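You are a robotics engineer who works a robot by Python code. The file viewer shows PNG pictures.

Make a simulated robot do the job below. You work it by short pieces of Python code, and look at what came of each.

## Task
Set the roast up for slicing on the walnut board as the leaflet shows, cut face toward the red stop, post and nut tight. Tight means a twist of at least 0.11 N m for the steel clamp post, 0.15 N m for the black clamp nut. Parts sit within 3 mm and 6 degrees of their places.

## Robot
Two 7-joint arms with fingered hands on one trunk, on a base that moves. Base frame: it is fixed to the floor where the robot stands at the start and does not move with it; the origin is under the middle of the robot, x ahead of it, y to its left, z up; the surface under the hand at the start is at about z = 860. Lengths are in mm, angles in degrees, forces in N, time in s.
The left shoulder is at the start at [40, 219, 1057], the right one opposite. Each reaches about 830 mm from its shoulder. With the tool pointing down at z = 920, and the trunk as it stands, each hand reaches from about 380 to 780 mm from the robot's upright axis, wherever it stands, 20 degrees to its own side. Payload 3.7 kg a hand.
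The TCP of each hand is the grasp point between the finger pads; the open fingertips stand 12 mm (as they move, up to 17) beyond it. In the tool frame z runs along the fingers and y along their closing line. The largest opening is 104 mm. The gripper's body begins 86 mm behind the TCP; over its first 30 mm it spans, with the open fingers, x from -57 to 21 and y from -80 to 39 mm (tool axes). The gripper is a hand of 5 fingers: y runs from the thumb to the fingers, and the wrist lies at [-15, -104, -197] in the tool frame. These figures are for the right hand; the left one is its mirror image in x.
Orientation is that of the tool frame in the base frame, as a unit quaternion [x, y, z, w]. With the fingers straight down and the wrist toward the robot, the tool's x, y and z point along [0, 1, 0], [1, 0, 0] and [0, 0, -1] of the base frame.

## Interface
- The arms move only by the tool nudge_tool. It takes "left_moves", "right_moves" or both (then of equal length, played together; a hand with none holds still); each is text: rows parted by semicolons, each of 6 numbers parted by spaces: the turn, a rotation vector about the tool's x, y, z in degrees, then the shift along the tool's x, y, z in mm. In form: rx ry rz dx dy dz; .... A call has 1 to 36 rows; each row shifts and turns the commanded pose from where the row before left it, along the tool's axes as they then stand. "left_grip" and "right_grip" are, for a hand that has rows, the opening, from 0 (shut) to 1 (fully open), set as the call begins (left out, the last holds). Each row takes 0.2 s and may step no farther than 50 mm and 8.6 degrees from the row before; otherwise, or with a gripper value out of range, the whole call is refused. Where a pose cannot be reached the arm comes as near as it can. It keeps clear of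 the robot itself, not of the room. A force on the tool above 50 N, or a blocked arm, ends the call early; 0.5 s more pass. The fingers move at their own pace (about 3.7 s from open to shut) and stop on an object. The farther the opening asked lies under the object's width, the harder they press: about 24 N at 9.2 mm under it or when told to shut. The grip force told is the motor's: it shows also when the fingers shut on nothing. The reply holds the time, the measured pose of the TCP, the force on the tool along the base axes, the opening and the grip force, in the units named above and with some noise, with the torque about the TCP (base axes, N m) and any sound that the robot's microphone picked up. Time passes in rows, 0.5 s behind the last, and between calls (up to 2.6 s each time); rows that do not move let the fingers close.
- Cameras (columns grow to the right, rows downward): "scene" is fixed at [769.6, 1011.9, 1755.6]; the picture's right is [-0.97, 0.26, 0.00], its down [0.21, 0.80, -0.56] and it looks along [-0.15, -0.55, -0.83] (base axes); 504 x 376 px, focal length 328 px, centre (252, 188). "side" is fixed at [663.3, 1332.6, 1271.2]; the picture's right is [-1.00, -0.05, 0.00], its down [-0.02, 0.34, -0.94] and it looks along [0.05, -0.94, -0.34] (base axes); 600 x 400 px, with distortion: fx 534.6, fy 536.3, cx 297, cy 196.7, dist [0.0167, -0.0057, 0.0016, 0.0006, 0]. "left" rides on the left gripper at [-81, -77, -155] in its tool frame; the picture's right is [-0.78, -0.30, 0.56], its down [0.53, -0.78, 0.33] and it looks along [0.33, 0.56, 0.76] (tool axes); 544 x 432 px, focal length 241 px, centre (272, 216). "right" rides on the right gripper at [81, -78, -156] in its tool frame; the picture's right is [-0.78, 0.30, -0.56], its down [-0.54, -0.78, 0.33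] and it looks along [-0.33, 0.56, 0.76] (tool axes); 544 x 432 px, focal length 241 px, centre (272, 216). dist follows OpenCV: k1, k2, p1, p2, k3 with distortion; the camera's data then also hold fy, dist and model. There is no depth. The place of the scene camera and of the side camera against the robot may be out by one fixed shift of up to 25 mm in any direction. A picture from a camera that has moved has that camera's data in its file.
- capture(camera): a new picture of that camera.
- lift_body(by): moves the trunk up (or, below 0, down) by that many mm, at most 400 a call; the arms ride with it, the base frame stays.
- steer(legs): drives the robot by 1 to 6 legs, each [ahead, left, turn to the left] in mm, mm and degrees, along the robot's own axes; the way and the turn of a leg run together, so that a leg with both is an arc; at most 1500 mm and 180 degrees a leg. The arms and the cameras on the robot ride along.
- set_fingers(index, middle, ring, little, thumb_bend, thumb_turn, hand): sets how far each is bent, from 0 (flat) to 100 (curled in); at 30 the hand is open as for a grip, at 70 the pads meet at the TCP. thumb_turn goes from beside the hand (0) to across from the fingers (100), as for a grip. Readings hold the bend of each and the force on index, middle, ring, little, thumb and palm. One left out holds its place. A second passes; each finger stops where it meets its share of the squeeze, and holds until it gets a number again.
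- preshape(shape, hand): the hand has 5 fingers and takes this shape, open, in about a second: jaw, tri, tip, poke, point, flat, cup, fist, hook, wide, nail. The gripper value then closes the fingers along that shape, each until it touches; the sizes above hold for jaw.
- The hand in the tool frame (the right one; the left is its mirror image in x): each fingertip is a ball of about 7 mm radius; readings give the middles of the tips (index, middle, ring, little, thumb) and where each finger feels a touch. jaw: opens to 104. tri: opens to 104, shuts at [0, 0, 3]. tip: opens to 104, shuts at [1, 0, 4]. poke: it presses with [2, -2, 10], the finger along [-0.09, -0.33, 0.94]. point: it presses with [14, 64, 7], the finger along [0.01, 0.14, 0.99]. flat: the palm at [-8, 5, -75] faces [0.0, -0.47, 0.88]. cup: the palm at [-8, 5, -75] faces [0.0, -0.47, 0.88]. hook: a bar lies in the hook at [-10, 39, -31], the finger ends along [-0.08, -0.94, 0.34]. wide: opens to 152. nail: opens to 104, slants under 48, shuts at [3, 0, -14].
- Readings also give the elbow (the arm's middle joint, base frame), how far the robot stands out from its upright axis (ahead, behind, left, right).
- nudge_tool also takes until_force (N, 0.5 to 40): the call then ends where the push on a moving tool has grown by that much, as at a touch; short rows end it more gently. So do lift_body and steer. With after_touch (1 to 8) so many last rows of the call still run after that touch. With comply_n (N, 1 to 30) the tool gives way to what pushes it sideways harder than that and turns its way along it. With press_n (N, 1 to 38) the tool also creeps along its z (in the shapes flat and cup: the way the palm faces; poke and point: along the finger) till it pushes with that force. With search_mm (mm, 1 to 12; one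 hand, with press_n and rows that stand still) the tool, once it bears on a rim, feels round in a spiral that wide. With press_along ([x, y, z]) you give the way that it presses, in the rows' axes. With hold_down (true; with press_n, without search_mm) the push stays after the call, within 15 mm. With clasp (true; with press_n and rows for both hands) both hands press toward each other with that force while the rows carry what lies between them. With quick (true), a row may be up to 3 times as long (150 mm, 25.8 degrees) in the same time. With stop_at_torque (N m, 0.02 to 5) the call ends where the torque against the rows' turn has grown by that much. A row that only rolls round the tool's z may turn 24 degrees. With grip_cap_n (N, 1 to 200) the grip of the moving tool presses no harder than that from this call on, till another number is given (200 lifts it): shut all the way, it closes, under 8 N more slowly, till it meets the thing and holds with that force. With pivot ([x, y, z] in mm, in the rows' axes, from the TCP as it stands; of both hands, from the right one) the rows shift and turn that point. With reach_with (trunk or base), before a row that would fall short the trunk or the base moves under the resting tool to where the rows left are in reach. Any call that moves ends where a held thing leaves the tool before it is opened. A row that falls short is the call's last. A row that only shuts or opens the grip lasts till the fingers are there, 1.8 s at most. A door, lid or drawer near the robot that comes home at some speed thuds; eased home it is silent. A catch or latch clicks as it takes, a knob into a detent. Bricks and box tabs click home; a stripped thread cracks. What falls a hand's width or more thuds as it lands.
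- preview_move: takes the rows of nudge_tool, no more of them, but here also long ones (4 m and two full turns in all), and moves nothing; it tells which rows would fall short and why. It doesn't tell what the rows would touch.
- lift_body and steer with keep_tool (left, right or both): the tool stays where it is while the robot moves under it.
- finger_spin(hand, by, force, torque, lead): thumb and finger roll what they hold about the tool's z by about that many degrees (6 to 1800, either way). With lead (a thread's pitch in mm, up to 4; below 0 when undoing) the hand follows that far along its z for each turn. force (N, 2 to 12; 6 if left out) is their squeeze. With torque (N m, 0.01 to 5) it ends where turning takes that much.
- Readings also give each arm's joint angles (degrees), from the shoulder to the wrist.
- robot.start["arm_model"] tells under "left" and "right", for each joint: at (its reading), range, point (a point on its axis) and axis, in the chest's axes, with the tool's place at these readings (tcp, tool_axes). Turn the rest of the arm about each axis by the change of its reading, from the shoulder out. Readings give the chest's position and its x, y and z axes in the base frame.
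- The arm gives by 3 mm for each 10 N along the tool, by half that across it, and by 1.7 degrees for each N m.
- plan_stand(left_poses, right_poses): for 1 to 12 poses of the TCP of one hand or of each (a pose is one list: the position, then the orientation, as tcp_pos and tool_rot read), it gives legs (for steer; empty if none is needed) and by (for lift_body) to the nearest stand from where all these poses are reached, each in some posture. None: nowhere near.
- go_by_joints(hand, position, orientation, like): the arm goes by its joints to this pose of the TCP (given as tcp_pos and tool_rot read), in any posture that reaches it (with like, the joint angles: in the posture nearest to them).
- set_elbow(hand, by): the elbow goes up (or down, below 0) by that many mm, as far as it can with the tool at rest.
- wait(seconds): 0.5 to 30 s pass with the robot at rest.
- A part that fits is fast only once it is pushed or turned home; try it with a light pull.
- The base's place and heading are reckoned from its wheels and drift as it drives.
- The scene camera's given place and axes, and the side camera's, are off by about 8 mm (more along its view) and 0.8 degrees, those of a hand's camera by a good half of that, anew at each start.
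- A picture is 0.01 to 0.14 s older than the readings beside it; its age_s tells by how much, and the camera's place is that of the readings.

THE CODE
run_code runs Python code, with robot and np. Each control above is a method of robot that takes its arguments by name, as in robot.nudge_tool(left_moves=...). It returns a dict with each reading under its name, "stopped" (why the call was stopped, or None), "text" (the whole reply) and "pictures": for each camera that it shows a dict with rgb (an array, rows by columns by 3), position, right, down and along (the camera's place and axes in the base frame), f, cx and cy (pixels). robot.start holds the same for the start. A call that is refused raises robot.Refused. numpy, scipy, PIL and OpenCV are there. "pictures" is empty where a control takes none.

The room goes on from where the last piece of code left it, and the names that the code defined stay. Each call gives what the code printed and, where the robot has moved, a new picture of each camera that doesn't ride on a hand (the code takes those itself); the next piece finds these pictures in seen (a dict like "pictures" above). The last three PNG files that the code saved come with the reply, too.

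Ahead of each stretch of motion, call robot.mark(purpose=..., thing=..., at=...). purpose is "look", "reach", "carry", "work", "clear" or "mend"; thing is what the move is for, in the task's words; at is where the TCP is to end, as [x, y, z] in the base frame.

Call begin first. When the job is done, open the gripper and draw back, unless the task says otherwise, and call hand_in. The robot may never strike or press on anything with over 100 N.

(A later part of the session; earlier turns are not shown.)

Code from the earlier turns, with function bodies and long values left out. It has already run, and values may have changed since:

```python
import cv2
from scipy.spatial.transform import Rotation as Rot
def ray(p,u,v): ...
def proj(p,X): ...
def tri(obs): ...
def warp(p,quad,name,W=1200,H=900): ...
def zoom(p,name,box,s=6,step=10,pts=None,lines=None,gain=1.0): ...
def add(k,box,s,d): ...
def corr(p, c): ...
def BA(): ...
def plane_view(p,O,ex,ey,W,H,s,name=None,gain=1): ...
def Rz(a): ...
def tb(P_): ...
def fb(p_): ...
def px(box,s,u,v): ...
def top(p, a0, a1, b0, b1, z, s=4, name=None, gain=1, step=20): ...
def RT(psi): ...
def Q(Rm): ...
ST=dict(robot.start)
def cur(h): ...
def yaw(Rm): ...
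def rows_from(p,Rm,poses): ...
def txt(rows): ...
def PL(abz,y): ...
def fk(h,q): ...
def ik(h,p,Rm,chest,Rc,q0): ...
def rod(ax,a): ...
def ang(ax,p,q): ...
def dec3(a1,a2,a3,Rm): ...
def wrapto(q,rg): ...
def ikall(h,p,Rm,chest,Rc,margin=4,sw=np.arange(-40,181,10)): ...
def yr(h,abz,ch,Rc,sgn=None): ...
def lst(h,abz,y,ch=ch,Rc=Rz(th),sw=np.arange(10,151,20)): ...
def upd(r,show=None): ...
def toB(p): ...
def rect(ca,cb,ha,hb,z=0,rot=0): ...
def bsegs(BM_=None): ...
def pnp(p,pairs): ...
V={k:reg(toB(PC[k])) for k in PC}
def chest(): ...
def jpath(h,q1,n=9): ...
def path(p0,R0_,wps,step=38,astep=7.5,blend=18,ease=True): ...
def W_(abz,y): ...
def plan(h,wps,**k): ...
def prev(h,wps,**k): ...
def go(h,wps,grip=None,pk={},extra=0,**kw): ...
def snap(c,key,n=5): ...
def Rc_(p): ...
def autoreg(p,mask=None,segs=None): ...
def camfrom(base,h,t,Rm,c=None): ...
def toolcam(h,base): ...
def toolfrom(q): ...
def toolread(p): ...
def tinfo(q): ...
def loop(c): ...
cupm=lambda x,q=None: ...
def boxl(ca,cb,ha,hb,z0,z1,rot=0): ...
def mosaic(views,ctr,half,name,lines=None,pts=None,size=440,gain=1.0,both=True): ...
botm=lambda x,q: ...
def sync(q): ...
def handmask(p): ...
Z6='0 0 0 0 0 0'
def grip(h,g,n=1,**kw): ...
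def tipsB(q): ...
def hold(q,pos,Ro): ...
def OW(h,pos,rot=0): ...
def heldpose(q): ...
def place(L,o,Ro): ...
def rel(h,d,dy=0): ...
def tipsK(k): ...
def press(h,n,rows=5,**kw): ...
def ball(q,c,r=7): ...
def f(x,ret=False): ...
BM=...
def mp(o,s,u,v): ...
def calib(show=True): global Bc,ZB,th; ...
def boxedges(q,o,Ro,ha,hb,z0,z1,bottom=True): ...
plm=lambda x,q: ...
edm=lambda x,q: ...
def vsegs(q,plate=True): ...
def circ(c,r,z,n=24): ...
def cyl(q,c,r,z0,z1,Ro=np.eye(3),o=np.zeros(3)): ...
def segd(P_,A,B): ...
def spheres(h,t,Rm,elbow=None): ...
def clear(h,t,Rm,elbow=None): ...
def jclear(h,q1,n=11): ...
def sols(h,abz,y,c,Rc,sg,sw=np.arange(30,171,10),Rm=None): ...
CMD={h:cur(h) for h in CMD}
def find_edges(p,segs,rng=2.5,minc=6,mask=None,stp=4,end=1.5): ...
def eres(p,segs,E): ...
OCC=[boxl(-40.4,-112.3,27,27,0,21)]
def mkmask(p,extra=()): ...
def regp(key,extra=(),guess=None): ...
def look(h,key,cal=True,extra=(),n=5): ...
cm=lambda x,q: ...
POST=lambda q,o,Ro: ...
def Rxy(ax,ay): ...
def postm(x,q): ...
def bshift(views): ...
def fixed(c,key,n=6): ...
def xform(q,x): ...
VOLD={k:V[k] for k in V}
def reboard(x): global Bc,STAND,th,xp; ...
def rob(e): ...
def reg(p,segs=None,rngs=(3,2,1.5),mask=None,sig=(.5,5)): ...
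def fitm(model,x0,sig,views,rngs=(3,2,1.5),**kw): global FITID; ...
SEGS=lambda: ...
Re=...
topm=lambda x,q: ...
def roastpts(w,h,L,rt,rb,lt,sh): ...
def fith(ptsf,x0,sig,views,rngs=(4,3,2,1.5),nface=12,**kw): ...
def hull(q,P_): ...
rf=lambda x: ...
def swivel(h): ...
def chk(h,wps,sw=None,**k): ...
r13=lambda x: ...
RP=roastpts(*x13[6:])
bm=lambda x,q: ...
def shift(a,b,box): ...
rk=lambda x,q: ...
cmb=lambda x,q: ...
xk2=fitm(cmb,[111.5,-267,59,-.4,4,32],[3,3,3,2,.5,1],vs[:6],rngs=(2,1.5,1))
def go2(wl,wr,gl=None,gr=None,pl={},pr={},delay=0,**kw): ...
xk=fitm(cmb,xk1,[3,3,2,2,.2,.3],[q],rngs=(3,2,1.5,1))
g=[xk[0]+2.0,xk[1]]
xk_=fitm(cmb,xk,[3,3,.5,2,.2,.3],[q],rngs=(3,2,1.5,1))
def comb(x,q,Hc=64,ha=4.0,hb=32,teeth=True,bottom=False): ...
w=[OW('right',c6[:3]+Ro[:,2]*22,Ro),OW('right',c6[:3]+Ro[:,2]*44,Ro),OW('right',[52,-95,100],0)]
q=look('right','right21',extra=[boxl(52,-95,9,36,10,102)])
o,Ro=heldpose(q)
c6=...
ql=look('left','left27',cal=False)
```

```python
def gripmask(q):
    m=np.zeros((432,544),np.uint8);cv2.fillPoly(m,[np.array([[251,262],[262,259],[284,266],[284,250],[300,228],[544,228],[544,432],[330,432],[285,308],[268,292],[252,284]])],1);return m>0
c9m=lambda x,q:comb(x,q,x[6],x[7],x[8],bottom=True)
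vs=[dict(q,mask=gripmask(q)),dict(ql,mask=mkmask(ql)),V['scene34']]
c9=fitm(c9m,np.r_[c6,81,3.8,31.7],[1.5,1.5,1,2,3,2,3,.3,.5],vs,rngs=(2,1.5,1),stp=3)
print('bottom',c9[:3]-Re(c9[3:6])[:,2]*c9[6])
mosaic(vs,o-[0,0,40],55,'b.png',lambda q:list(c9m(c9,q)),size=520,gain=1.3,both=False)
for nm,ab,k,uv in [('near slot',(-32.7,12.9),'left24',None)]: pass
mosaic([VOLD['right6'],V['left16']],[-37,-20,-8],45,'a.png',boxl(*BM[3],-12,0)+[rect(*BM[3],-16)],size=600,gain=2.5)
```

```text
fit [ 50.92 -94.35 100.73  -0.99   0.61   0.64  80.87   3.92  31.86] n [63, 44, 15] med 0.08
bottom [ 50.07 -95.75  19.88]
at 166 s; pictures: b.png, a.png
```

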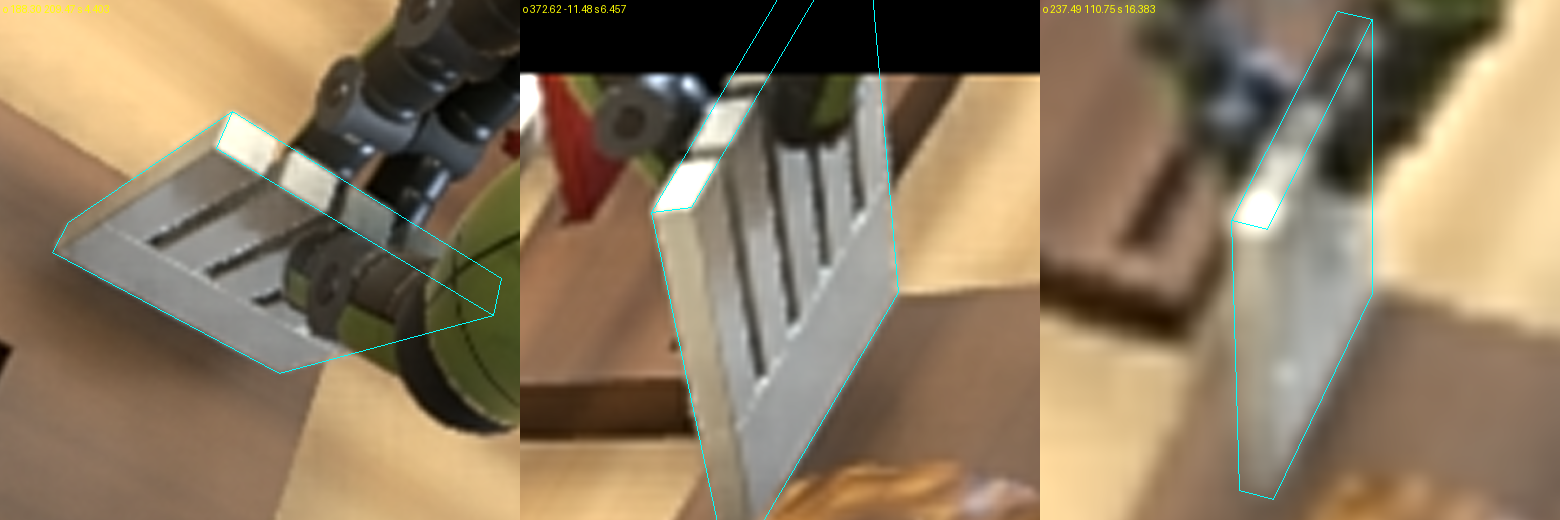

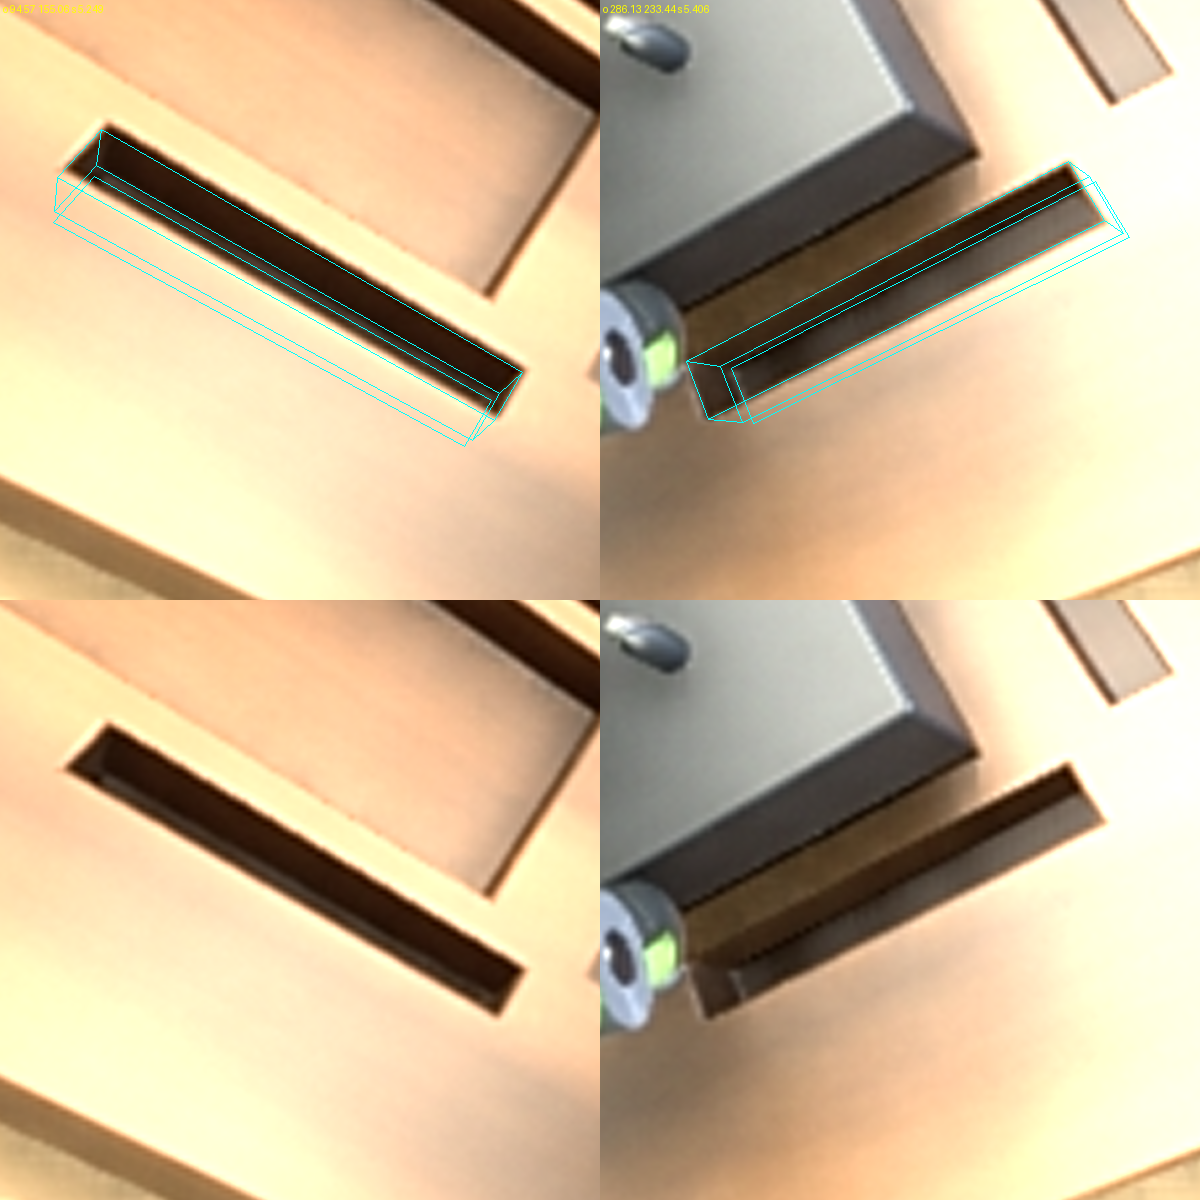

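```python
HC=c9[6];Ro=Re(c9[3:6]);hold(q,c9[:3]-Ro[:,2]*HC,Ro);sync(q)
SL=BM[2,:2]
go('right',[OW('right',[42,-50,14],0),OW('right',[*SL,3],0)],pk=dict(step=18,blend=8),extra=2)
q=look('right','right22',extra=[boxl(*SL,8,35,0,88)]);ql=look('left','left28',cal=False,extra=[boxl(*SL,8,35,0,88)])
o,Ro=heldpose(q)
cb=lambda x,q:boxedges(q,x[:3],Re(x[3:6]),3.92,31.86,0,HC)
def occ(q,pts):
    mm=np.zeros(q['rgb'].shape[:2],np.uint8)
    for P_ in pts: cv2.fillConvexPoly(mm,cv2.convexHull(proj(q,P_).astype(np.int32)),1)
    return cv2.dilate(mm,np.ones((5,5),np.uint8))>0
ROAST=RP+[0,11.3,12.7]
fixed('scene','scene35')
vs=[dict(q,mask=gripmask(q)|occ(q,[ROAST])),dict(ql,mask=occ(ql,[ROAST])),dict(V['scene35'],mask=occ(V['scene35'],[ROAST]))]
eul=lambda Ro:Rot.from_matrix(Ro).as_euler('xyz',degrees=True)
c6=fitm(cb,[*o,*eul(Ro)],[1,1,.5,.7,.7,.7],vs[:2],rngs=(2,1.5,1),stp=3)
mosaic(vs,o+[0,0,40],55,'b.png',lambda q:list(cb(c6,q))+[rect(*BM[2])],size=520,gain=1.3)
```

```text
held [-2.26 -3.81 76.66]
t 167.5 stop None {'left_mean force': [0.28, -0.24, -0.17], 'right_mean force': [-0.19, 0.14, -0.44], 'right_touch': [[8.9, 2.2, 3.9], [-9.6, 2.7, 2.5], None, None, [0.0, -5.4, 3.3]], "right joints allow a turn about the tool's z of": [290.0, -60.0]}
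 tcp [ 36.91 -17.63  81.55] yaw 0.36 tilt [3.45 0.92] F [ 0.03 -0.22 -1.1 ] T [ 0.02 -0.01 -0.02]
 w 3.2 gf 12.3 ff [5.8, 5.7, 0.0, 0.0, 11.3, 0.0] q [84.2, 23.7, -87.4, 113.8, -135.2, 89.5, -92.8]
 rows 8 meas-cmd [-0.01  1.27  1.77] [-0.12 -0.39  0.21]
right22 n 169 med 0.11 c [-0.07  0.02  0.06  0.7   1.22  1.62]
vis tool [ 36.97 -19.63  79.28] yaw 0.28 tilt [3.43 0.91]
   read [ 36.92 -17.75  80.56] 0.37 [3.46 0.92]
left28 n 153 med 0.05 c [ 0.07 -0.03  0.04  0.49 -0.7  -0.52]
vis tool [-29.92 250.5  167.39] yaw -29.67 tilt [-0.36 -0.32]
   read [-29.75 251.49 166.92] -29.62 [-0.42 -0.31]
held obj at [ 37.78 -20.68   2.5 ] rot [-0.12 -0.37  0.13]
fit [ 37.95 -20.64   2.55  -0.3   -0.38   0.41] n [33, 29] med 0.10
at 168 s; pictures: scene, side, b.png
```

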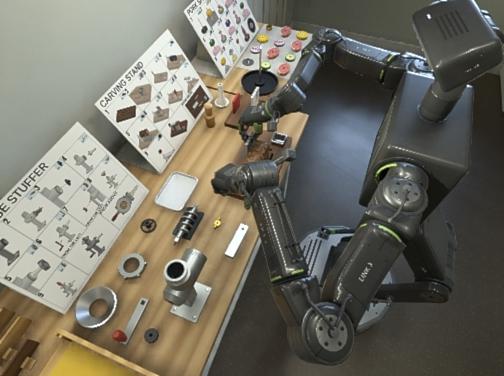

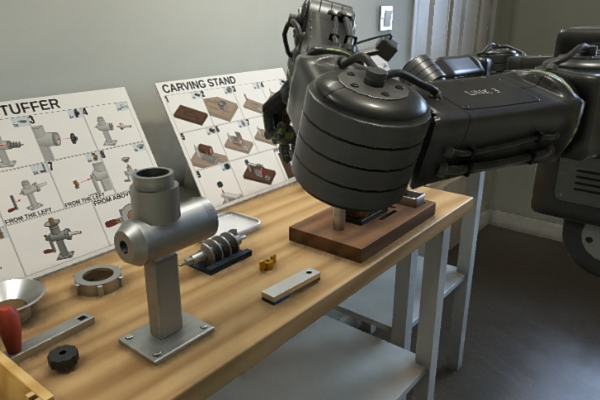

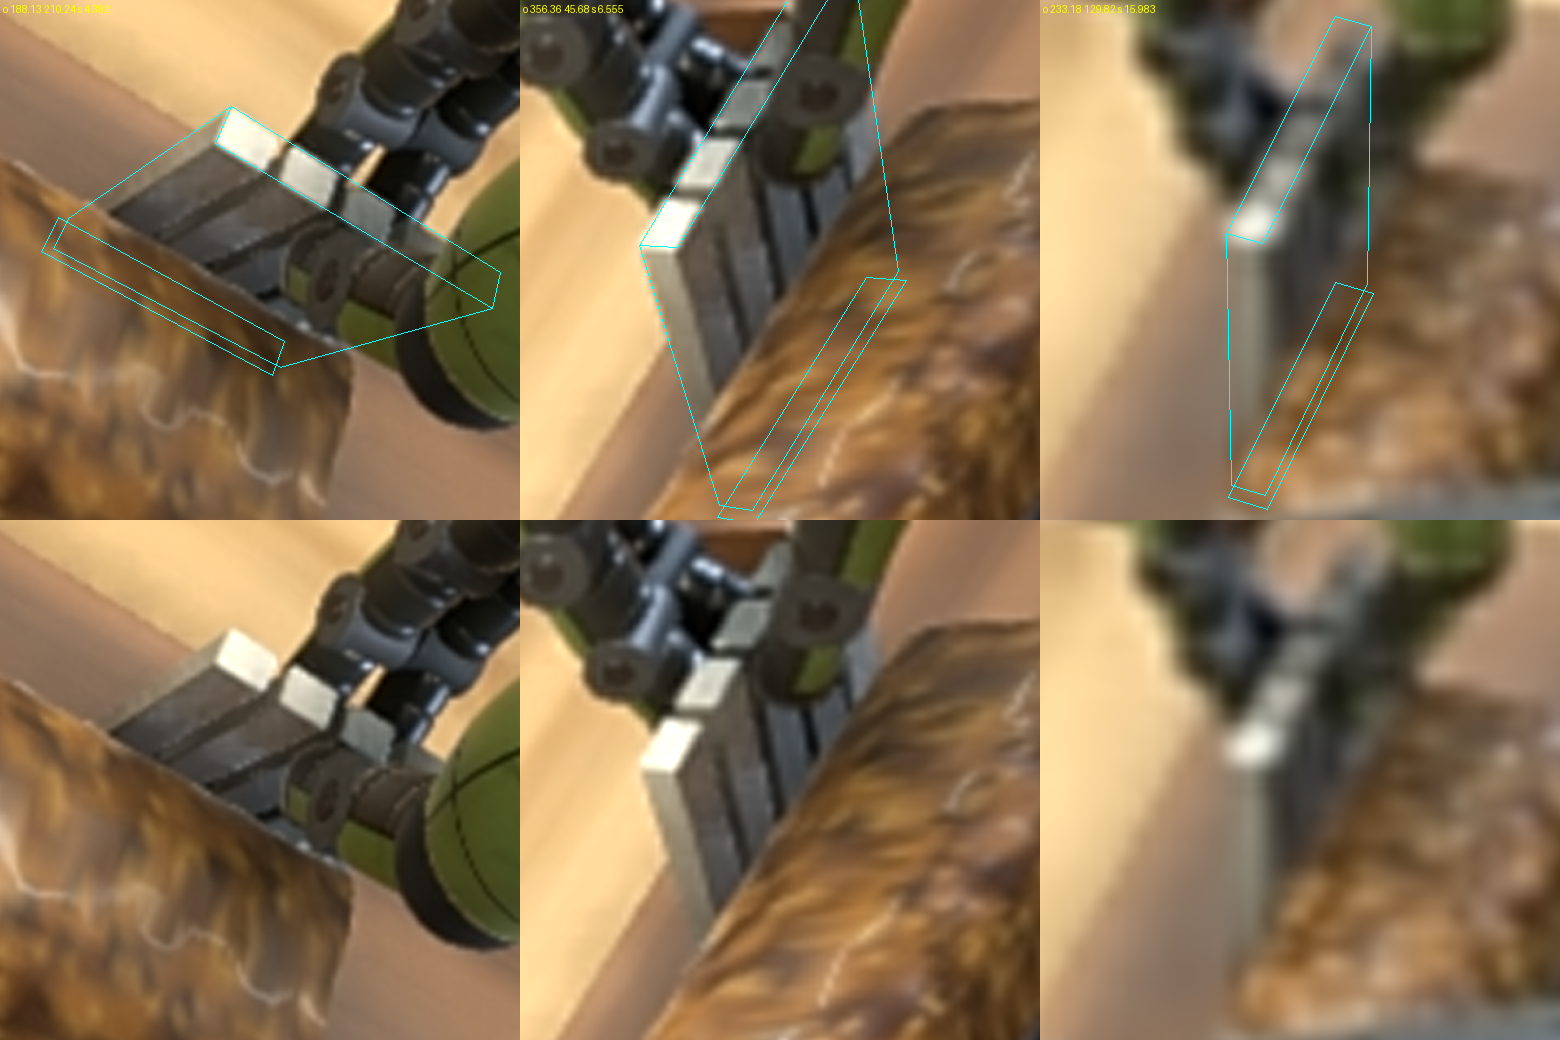

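```python
hold(q,c6[:3],Re(c6[3:6]));sync(q);Rk=Re([c6[3],c6[4],0])
go('right',[OW('right',[*SL,1.8],Rk),OW('right',[*SL,-8],Rk)],pk=dict(step=1.5,astep=1,blend=0),until_force=2.5)
def combcheck(key,slot,views=2,Hh=None,sig=[1,1,.5,.7,.7,.7]):
    global q,ql,vs,o,Ro
    ex_=[boxl(*slot[:2],slot[2]+4,slot[3]+3,0,88)]
    q=look('right','right'+key,extra=ex_,cal=False);ql=look('left','leftc'+key,cal=False,extra=ex_);o,Ro=heldpose(q);sc=fixed('scene','scenec'+key)
    vs=[dict(q,mask=gripmask(q)|(occ(q,[ROAST]) if slot[0]>10 else False)),dict(ql,mask=occ(ql,[ROAST]) if slot[0]>-10 else None),dict(sc,mask=occ(sc,[ROAST]) if slot[0]>-10 else None)]
    c6=fitm(cb,[*o,*eul(Ro)],sig,vs[:views],rngs=(2,1.5,1),stp=3)
    mosaic(vs,o+[0,0,40],55,'b.png',lambda q:list(cb(c6,q))+[rect(*slot)],size=520,gain=1.3)
    return c6
c6=combcheck('23',BM[2])
```

```text
held [-2.22 -3.64 76.62]
t 169.8 stop None {'right_touch': [[9.1, 3.2, 4.1], [-8.7, 2.9, 3.2], None, None, [1.8, -4.8, 2.8]], "right joints allow a turn about the tool's z of": [290.0, -60.0]}
 tcp [ 35.82 -17.29  70.15] yaw -0.05 tilt [3.3  1.11] F [ 0.23 -0.33 -0.3 ] T [ 0.01 -0.02 -0.01]
 w 3.5 gf 12.0 ff [6.5, 4.8, 0.1, 0.0, 11.3, 0.0] q [83.2, 23.7, -88.1, 113.6, -136.4, 89.0, -91.8]
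 rows 10 meas-cmd [-0.44  1.49  1.42] [0.22 0.14 0.09]
right23 n 168 med 0.10 c [-0.09  0.03  0.14  0.48  0.67  1.46]
vis tool [ 36.26 -18.97  69.55] yaw -0.22 tilt [3.29 1.23]
   read [ 36.03 -17.63  70.67] -0.06 [3.29 1.2 ]
leftc23 n 153 med 0.05 c [ 0.07 -0.02  0.03  0.5  -0.65 -0.54]
vis tool [-29.85 250.67 167.26] yaw -29.66 tilt [-0.37 -0.34]
   read [-29.62 251.65 166.82] -29.61 [-0.42 -0.32]
held obj at [ 37.02 -19.53  -7.19] rot [ 0.04 -0.23 -0.08]
fit [ 37.07 -19.69  -7.12  -0.1   -0.35   0.02] n [30, 29] med 0.10
at 170 s; pictures: scene, side, b.png
```

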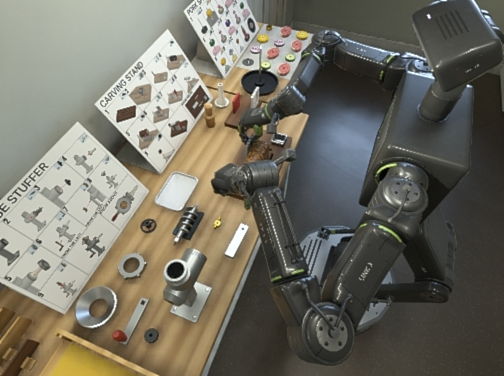

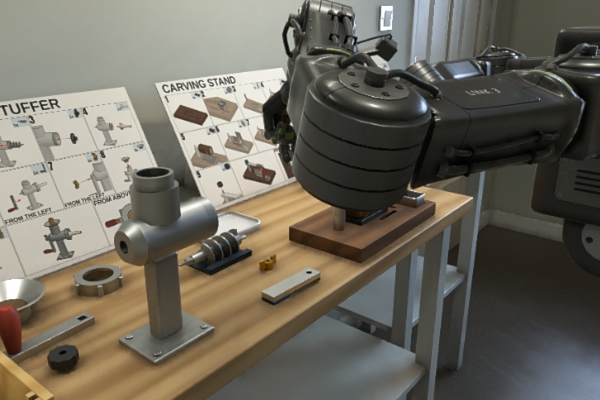

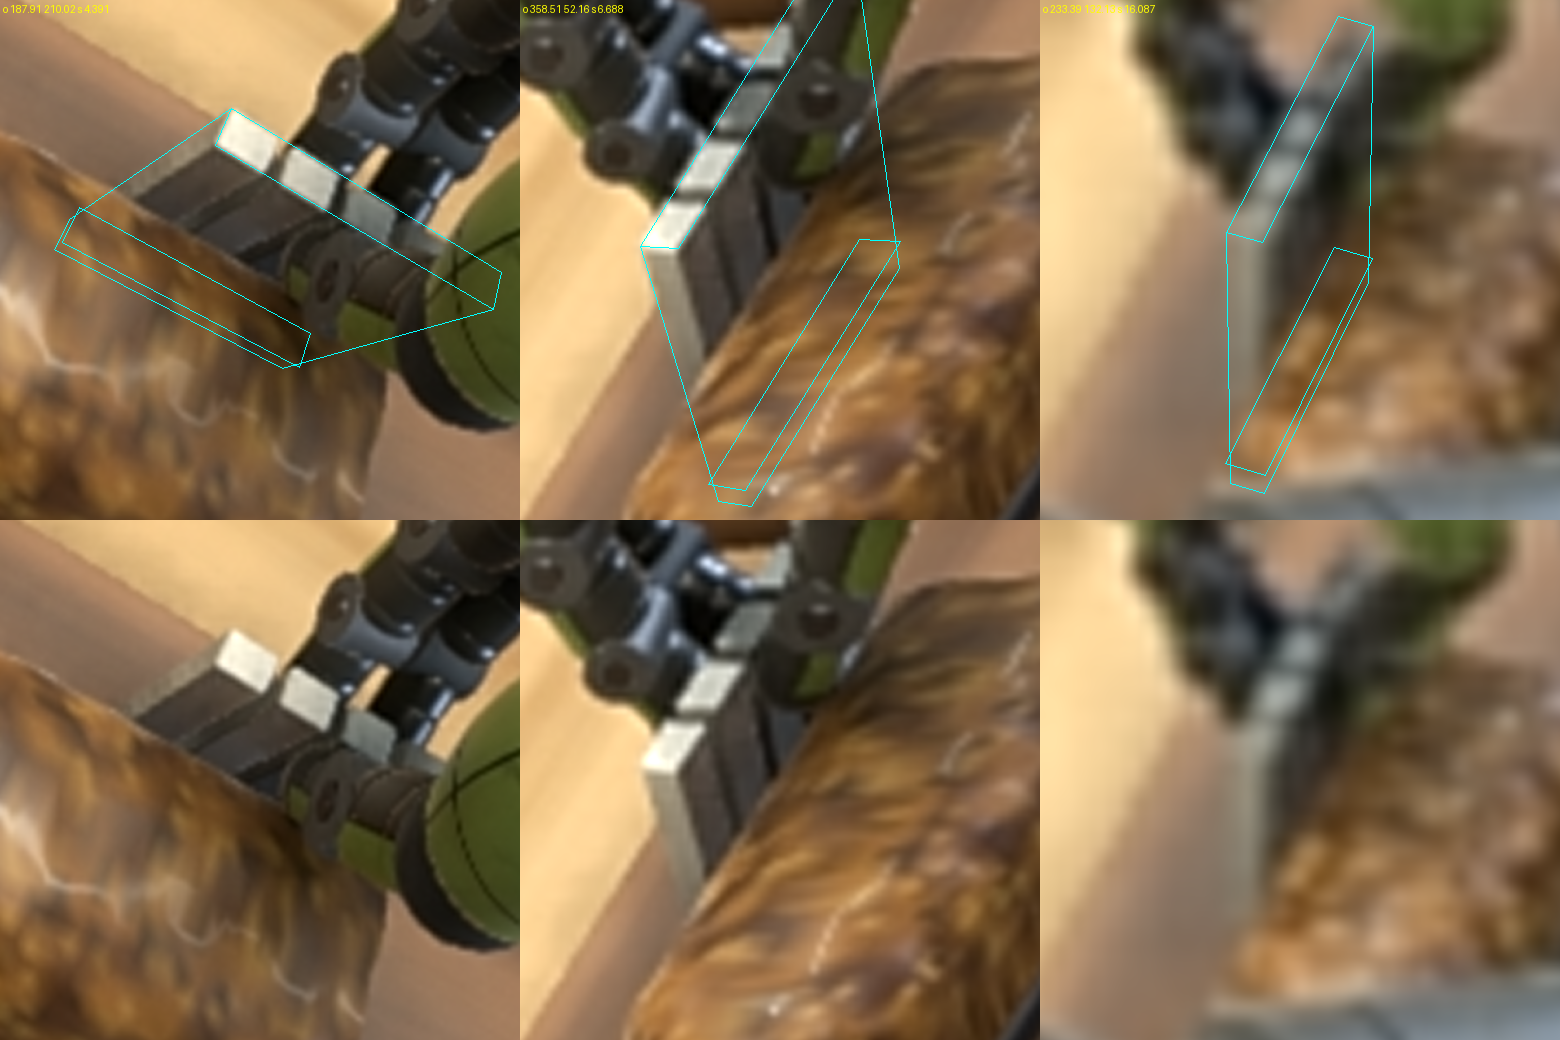

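```python
robot.mark(purpose='clear',thing='first guide comb',at=list(fb([36,-19,72])))
upd(robot.nudge_tool(right_moves=Z6+'; 0 0 0 0 0.5 -1; 0 0 0 0 0.5 -1.5; '+Z6,right_grip=0.15),'right');CMD['right']=cur('right')
def placedcheck(key,slot,z0=-14,rot=0,views=2):
    global q,ql,vs
    ex_=[boxl(*slot[:2],slot[2]+4,slot[3]+3,0,80)]
    q=look('right','right'+key,extra=ex_,cal=False);ql=look('left','leftc'+key,cal=False,extra=ex_);sc=fixed('scene','scenec'+key)
    vs=[dict(q,mask=gripmask(q)|(occ(q,[ROAST]) if slot[0]>10 else False)),dict(ql,mask=occ(ql,[ROAST]) if slot[0]>-10 else None),sc]
    c6=fitm(cb,[*slot[:2],z0,0,0,rot],[.4,.4,6,1,2,.7],vs[:views],rngs=(4,3,2,1.5,1),stp=3)
    mosaic(vs,[*slot[:2],35],55,'b.png',lambda q:list(cb(c6,q)),size=520,gain=1.3)
    return c6
c6=placedcheck('24',BM[2])
```

```text
t 171.6 stop None {'right_touch': [None, None, None, None, [5.3, -20.4, 11.1]], "right joints allow a turn about the tool's z of": [290.0, -60.0]}
 tcp [ 37.86 -16.72  72.55] yaw -0.06 tilt [3.25 1.27] F [ 1.03 -0.26  1.1 ] T [ 0.    0.   -0.04]
 w 16.4 gf 0.0 ff [0.0, 0.1, 0.0, 0.0, 1.4, 0.0] q [83.4, 23.5, -87.9, 113.4, -136.0, 89.1, -91.9]
right24 n 174 med 0.09 c [-0.1   0.01  0.07  0.79  1.58  1.16]
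vis tool [ 37.18 -18.14  71.65] yaw -0.20 tilt [3.25 1.31]
   read [ 37.77 -16.17  72.76] -0.09 [3.3  1.31]
leftc24 n 154 med 0.06 c [ 0.07 -0.03  0.02  0.52 -0.64 -0.54]
vis tool [-29.82 250.71 167.26] yaw -29.65 tilt [-0.37 -0.34]
   read [-29.59 251.68 166.82] -29.60 [-0.43 -0.32]
fit [ 37.16 -19.93 -15.93   0.61   0.34  -0.13] n [22, 31] med 0.12
at 172 s; pictures: scene, side, b.png
```

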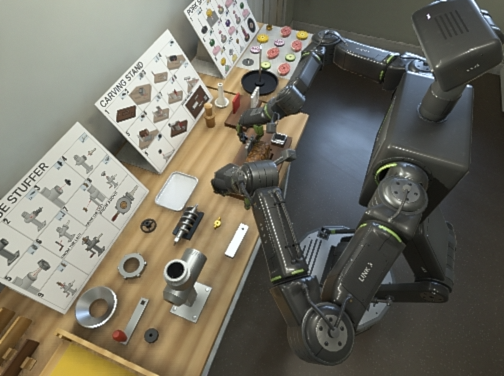

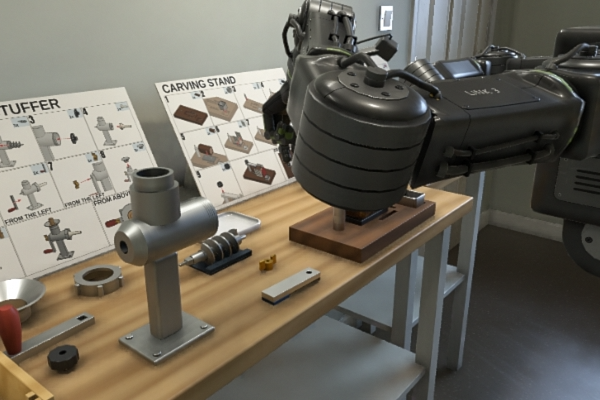

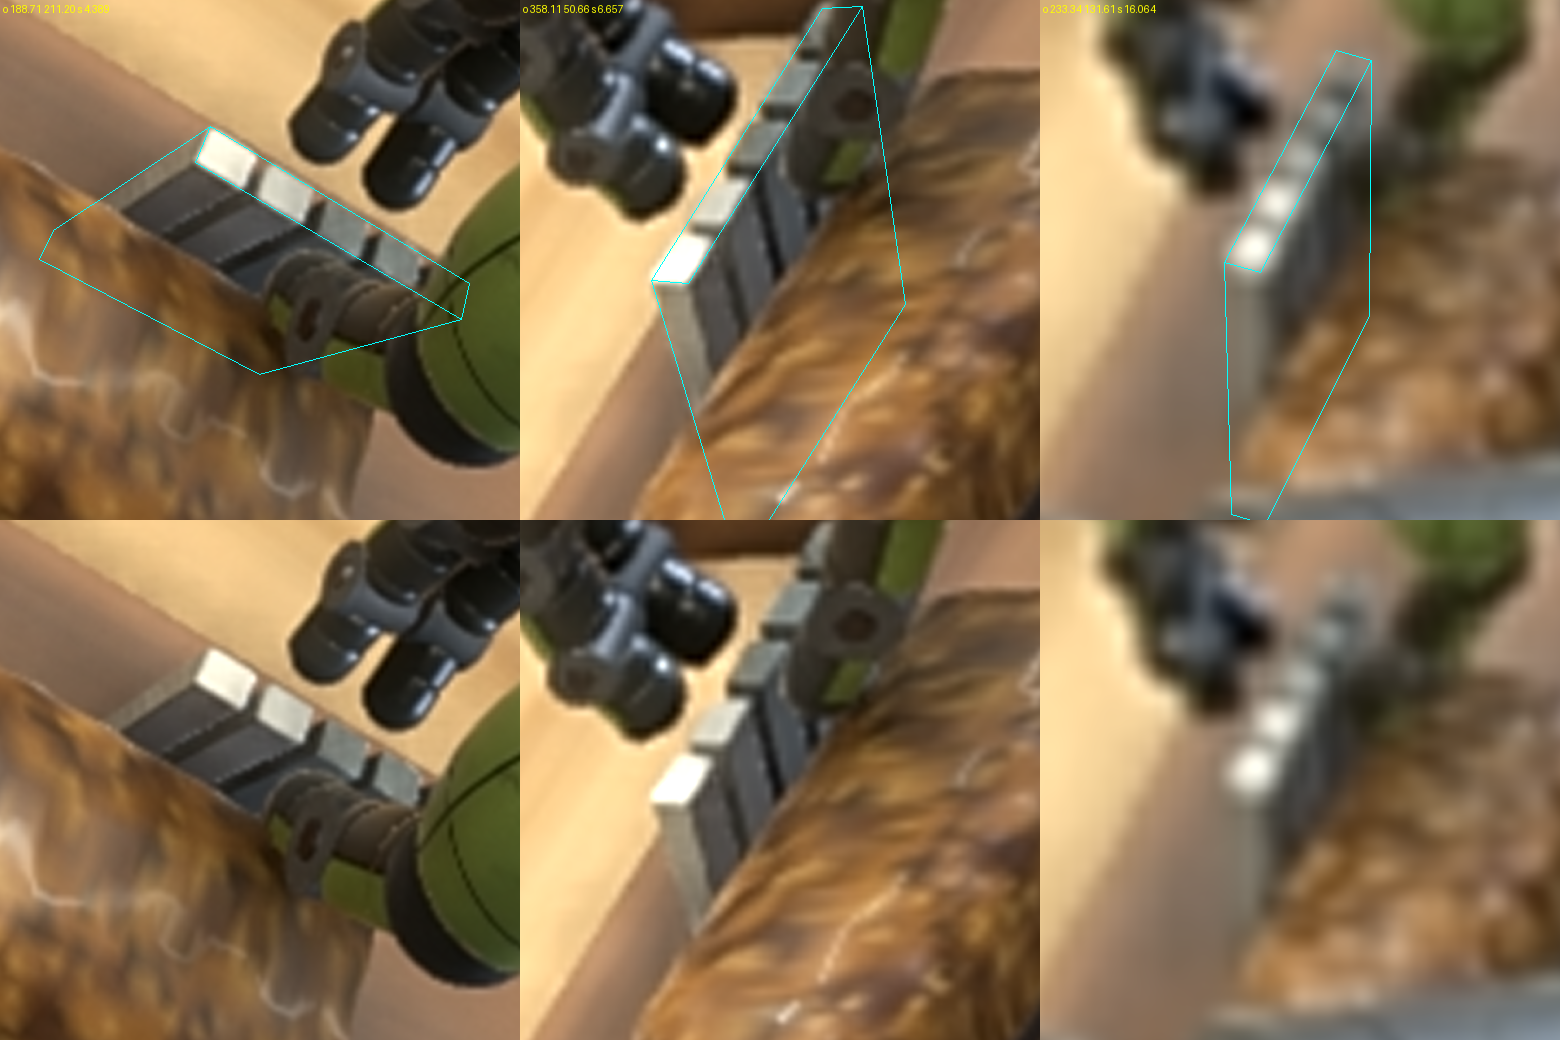

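```python
OCC.append(boxl(*BM[2,:2],7,35,0,67));sync(q)
robot.mark(purpose='reach',thing='second guide comb',at=list(fb([xk2[0],xk2[1],55])))
go('right',[W_([39,-22,102],0),W_([xk2[0],xk2[1],104],0),W_([xk2[0],xk2[1],80],0)],pk=dict(step=32,blend=8))
q=look('right','right25',cal=False)
xk=fitm(cmb,xk2,[3,3,1,2,.2,.3],[dict(q,mask=gripmask(q))],rngs=(3,2,1.5,1))
mosaic([q],[*xk[:2],35],65,'a.png',lambda q:list(cmb(xk,q)),size=500,both=False)
if np.linalg.norm(xk[:2]-xk2[:2])<4:
    sync(q);g=[xk[0]-0.3,xk[1]]
    go('right',[W_([*g,70],0),W_([*g,54.5],0)],grip=0.22,pk=dict(step=9,blend=3))
    q=look('right','right26',cal=False)
    xk_=fitm(cmb,xk,[3,3,.5,2,.2,.3],[q],rngs=(3,2,1.5,1))
    mosaic([q],[*xk[:2],35],65,'b.png',lambda q:list(cmb(xk_,q))+[ball(q,tipsB(V['right26'])[i]) for i in(0,1,4)],size=500,both=False)
```

```text
t 174.5 stop None {"right joints allow a turn about the tool's z of": [160.0, -20.0]}
 tcp [ 111.49 -268.72   81.35] yaw -0.02 tilt [ 0.2  -0.11] F [-0.03  0.22 -0.4 ] T [ 0.01 -0.02  0.02]
 w 15.0 gf 0.0 ff [0.0, 0.0, 0.0, 0.1, 0.0, 0.1] q [83.0, 56.5, -82.7, 102.4, -120.8, 66.1, -131.0]
 rows 12 meas-cmd [ 0.75 -1.1   1.35] [-0.11 -0.2  -0.02]
right25 n 54 med 0.07 c [-0.07  0.06  0.02  0.78  0.72  0.51]
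vis tool [ 111.   -269.97   81.16] yaw -0.03 tilt [ 0.23 -0.15]
   read [ 111.19 -268.56   81.29] 0.04 [ 0.25 -0.1 ]
fit [ 111.07 -267.61   57.59   -1.04    4.05   31.97] n [28] med 0.06
t 175.7 stop None {"right joints allow a turn about the tool's z of": [160.0, -20.0]}
 tcp [ 109.88 -263.75   54.05] yaw -0.02 tilt [ 0.2  -0.11] F [ 0.17 -0.25  0.  ] T [-0.01 -0.02 -0.02]
 w 20.4 gf 0.1 ff [0.0, 0.0, 0.0, 0.1, 0.1, 0.1] q [80.0, 56.0, -83.8, 102.2, -124.1, 63.6, -129.0]
 rows 5 meas-cmd [-0.89  3.85 -0.45] [-0.11 -0.2  -0.02]
right26 n 57 med 0.07 c [-0.08  0.05 -0.01  0.82  1.67  0.48]
vis tool [ 109.56 -266.65   53.57] yaw -0.02 tilt [ 0.12 -0.21]
   read [ 110.54 -264.69   53.97] 0.03 [ 0.17 -0.15]
fit [ 110.43 -267.76   57.57   -0.94    3.96   31.96] n [30] med 0.06
at 176 s; pictures: scene, side, a.png, b.png
```

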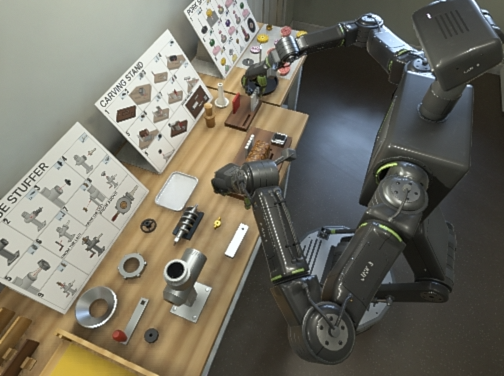

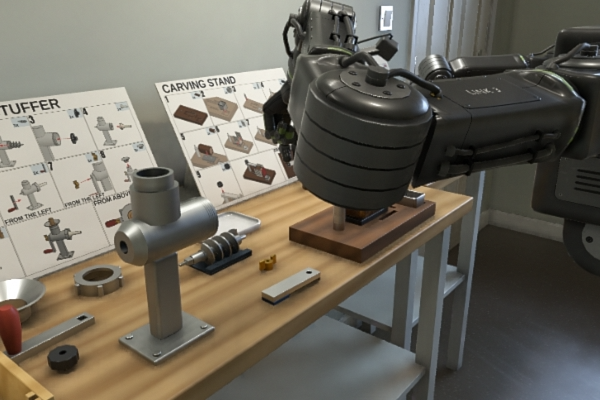

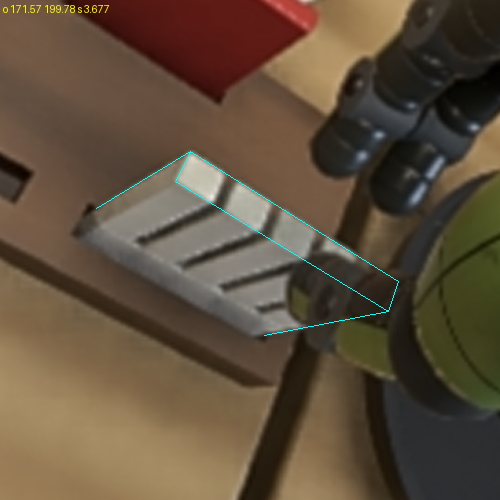

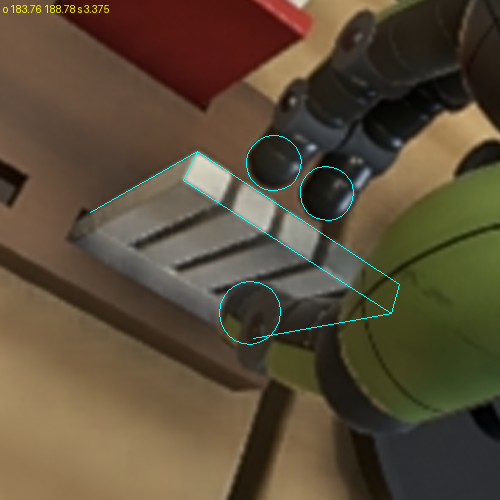

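```python
grip('right',0.0,2,grip_cap_n=12)
q=look('right','right27',cal=False)
c6=fitm(comb,[xk_[0],xk_[1],57.9,0,0,-.6],[3,1,.3,.5,2,2],[q],rngs=(3,2,1.5,1))
ff=ST['right_finger forces']
if min(ff[0],ff[1],ff[4])>2:
    Ro=Re(c6[3:]);b0=c6[:3]-Ro[:,2]*HC;hold(q,b0,Ro);sync(q);SL=BM[3,:2]
    robot.mark(purpose='carry',thing='second guide comb',at=list(OW('right',[*SL,-7])[0]))
    w=[OW('right',b0+Ro[:,2]*25,Ro),OW('right',b0+Ro[:,2]*56,Ro),OW('right',[-42,-110,36],0),OW('right',[-39,-30,32],0),OW('right',[*SL,7],0)]
    go('right',w,pk=dict(step=24,blend=7),extra=2)
    c6=combcheck('28',BM[3],sig=[2,2,1,1.5,2,1.5])
```

```text
t 177.4 stop None {'left_mean force': [-0.05, 0.03, -0.13], 'right_mean force': [0.04, 0.02, 0.27], 'right_touch': [[9.1, 5.1, 4.0], [-8.1, 5.2, 3.9], None, None, [-0.5, -3.7, 3.7]], "right joints allow a turn about the tool's z of": [160.0, -20.0]}
 tcp [ 110.08 -263.86   54.25] yaw -0.02 tilt [ 0.2  -0.11] F [-0.04  0.58 -0.2 ] T [0.02 0.03 0.01]
 w 0.9 gf 12.0 ff [5.6, 7.2, 0.1, 0.0, 12.6, 0.0] q [80.0, 56.0, -83.8, 102.2, -124.1, 63.5, -129.0]
 tips [[7.8, 10.1, 4.1], [-7.7, 8.8, 3.8], [-25.1, -7.9, -61.7], [-36.1, -6.5, -66.8], [0.0, -7.8, 2.9]]
right27 n 54 med 0.07 c [-0.09  0.05 -0.    0.81  1.67  0.47]
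vis tool [ 109.69 -266.72   53.77] yaw -0.02 tilt [ 0.14 -0.2 ]
   read [ 110.69 -264.76   54.17] 0.04 [ 0.19 -0.13]
fit [ 111.93 -267.55   57.89   -0.06    1.56   -1.69] n [28] med 0.08
held [-0.59 -0.15 76.72]
t 181.6 stop None {'left_mean force': [0.31, -0.04, 0.02], 'right_mean force': [-0.08, 0.19, -0.67], 'right_touch': [[9.3, 5.4, 3.2], [-8.0, 5.0, 4.1], None, None, [-0.1, -3.4, 3.8]], "right joints allow a turn about the tool's z of": [290.0, -70.0]}
 tcp [-37.19 -15.66  86.65] yaw 1.92 tilt [1.64 0.2 ] F [0.42 1.14 0.  ] T [ 0.03  0.01 -0.04]
 w 0.8 gf 11.6 ff [5.6, 6.9, 0.0, 0.0, 12.5, 0.0] q [85.5, 23.1, -87.6, 126.8, -131.4, 98.3, -84.1]
 rows 20 meas-cmd [2.18 3.37 2.96] [0.33 0.06 0.27]
right28 n 123 med 0.04 c [-0.07  0.07  0.11  0.22  1.77  1.59]
vis tool [-37.86 -17.87  85.18] yaw 1.78 tilt [1.67 0.17]
   read [-37.39 -15.95  86.81] 1.92 [1.65 0.19]
leftc28 n 118 med 0.03 c [ 0.05 -0.02  0.03 -0.17 -0.5  -0.4 ]
vis tool [-29.96 250.65 167.67] yaw -29.66 tilt [-0.38 -0.32]
   read [-30.14 251.09 167.03] -29.62 [-0.42 -0.32]
held obj at [-35.75 -18.24   8.48] rot [0.3  0.04 0.12]
fit [-36.89 -17.51   7.78   0.69   1.24   0.1 ] n [66, 72] med 0.11
at 182 s; pictures: scene, side, b.png
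```

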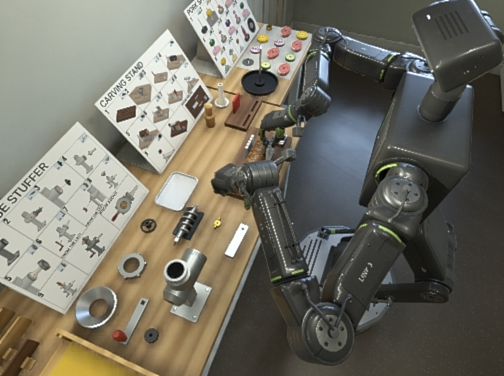

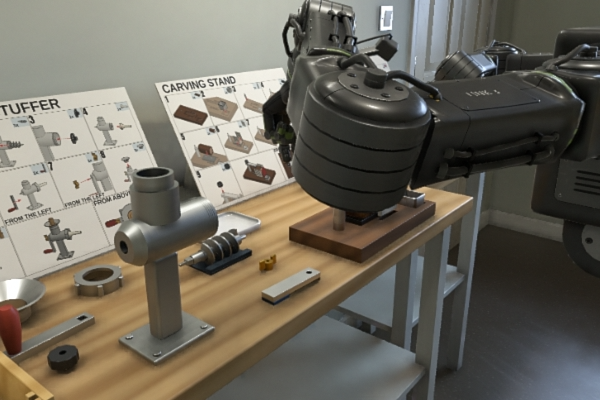

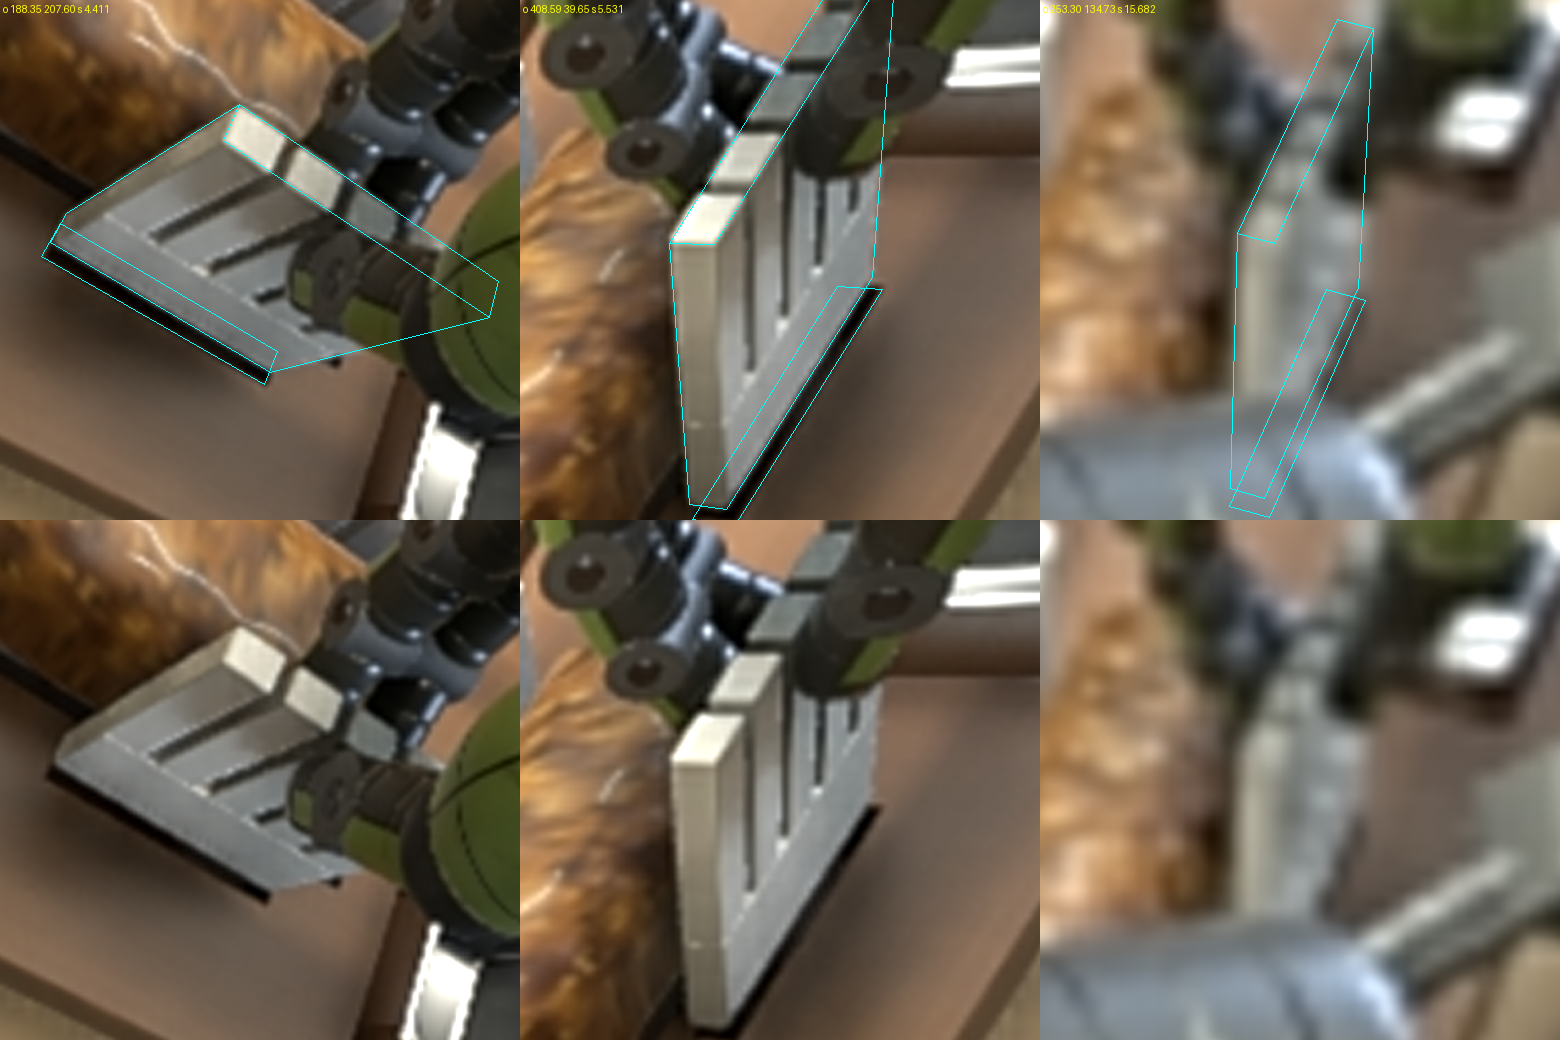

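```python
hold(q,c6[:3],Re(c6[3:6]));sync(q);Rk=Re([0.2,0.6,0])
go('right',[OW('right',[*SL,2.5],Rk)],pk=dict(step=3,astep=1,blend=0))
c6=combcheck('29',BM[3])
if np.abs(c6[:2]-SL).max()<1.3:
    hold(q,c6[:3],Re(c6[3:6]));sync(q);Rk=Re([c6[3],c6[4],0])
    go('right',[OW('right',[*SL,c6[2]-0.8],Rk),OW('right',[*SL,-7.5],Rk)],pk=dict(step=1.5,astep=1,blend=0),until_force=2.5)
    c6=combcheck('30',BM[3])
```

```text
held [ 0.17 -1.29 77.4 ]
t 182.5 stop None {'right_touch': [[8.9, 5.4, 3.8], [-8.1, 4.8, 3.6], None, None, [-0.2, -2.7, 4.0]], "right joints allow a turn about the tool's z of": [280.0, -70.0]}
 tcp [-39.42 -18.41  80.85] yaw 1.42 tilt [ 2.2  -0.22] F [-0.55 -0.26 -0.6 ] T [ 0.   -0.02  0.  ]
 w 0.8 gf 12.2 ff [5.6, 6.9, 0.1, 0.0, 12.5, 0.0] q [85.1, 22.9, -88.6, 127.4, -132.8, 99.1, -82.9]
 rows 2 meas-cmd [-0.36  1.08  0.96] [ 0.12  0.11 -0.28]
right29 n 126 med 0.06 c [-0.02  0.08  0.11  0.34  1.56  0.83]
vis tool [-39.9  -19.2   79.94] yaw 1.30 tilt [ 2.28 -0.17]
   read [-39.32 -17.61  80.82] 1.42 [ 2.22 -0.16]
leftc29 n 117 med 0.03 c [ 0.04 -0.02  0.02 -0.13 -0.46 -0.39]
vis tool [-29.88 250.74 167.5 ] yaw -29.64 tilt [-0.4  -0.32]
   read [-30.01 251.14 166.92] -29.61 [-0.43 -0.32]
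held obj at [-38.11 -19.29   2.55] rot [ 0.37  0.63 -0.4 ]
fit [-38.01 -19.41   2.9    0.23   0.4   -0.49] n [65, 75] med 0.12
held [ 0.04 -1.18 77.06]
t 184.6 stop None {'right_touch': [[9.0, 5.1, 3.6], [-7.7, 4.7, 3.7], None, None, [-0.1, -2.6, 3.1]], "right joints allow a turn about the tool's z of": [280.0, -70.0]}
 tcp [-39.68 -19.08  70.45] yaw 1.83 tilt [ 2.1  -0.16] F [-0.47  0.16 -0.2 ] T [0. 0. 0.]
 w 0.9 gf 12.5 ff [5.8, 6.7, 0.0, 0.0, 12.5, 0.0] q [84.1, 23.3, -89.9, 127.4, -134.5, 97.9, -83.1]
 rows 9 meas-cmd [-0.58  0.52  0.9 ] [-0.01  0.18  0.04]
right30 n 124 med 0.05 c [0.02 0.04 0.04 0.4  1.3  0.62]
vis tool [-39.81 -20.31  69.44] yaw 1.81 tilt [ 2.23 -0.17]
   read [-39.42 -19.01  70.05] 1.84 [ 2.19 -0.17]
leftc30 n 115 med 0.03 c [ 0.04 -0.01  0.03 -0.17 -0.44 -0.43]
vis tool [-29.9  250.61 167.55] yaw -29.65 tilt [-0.39 -0.32]
   read [-30.03 251.01 166.92] -29.61 [-0.42 -0.32]
held obj at [-37.99 -20.53  -7.61] rot [0.21 0.45 0.02]
fit [-37.61 -20.81  -7.6   -0.08   0.13   0.11] n [46, 60] med 0.14
at 185 s; pictures: scene, side, b.png
```

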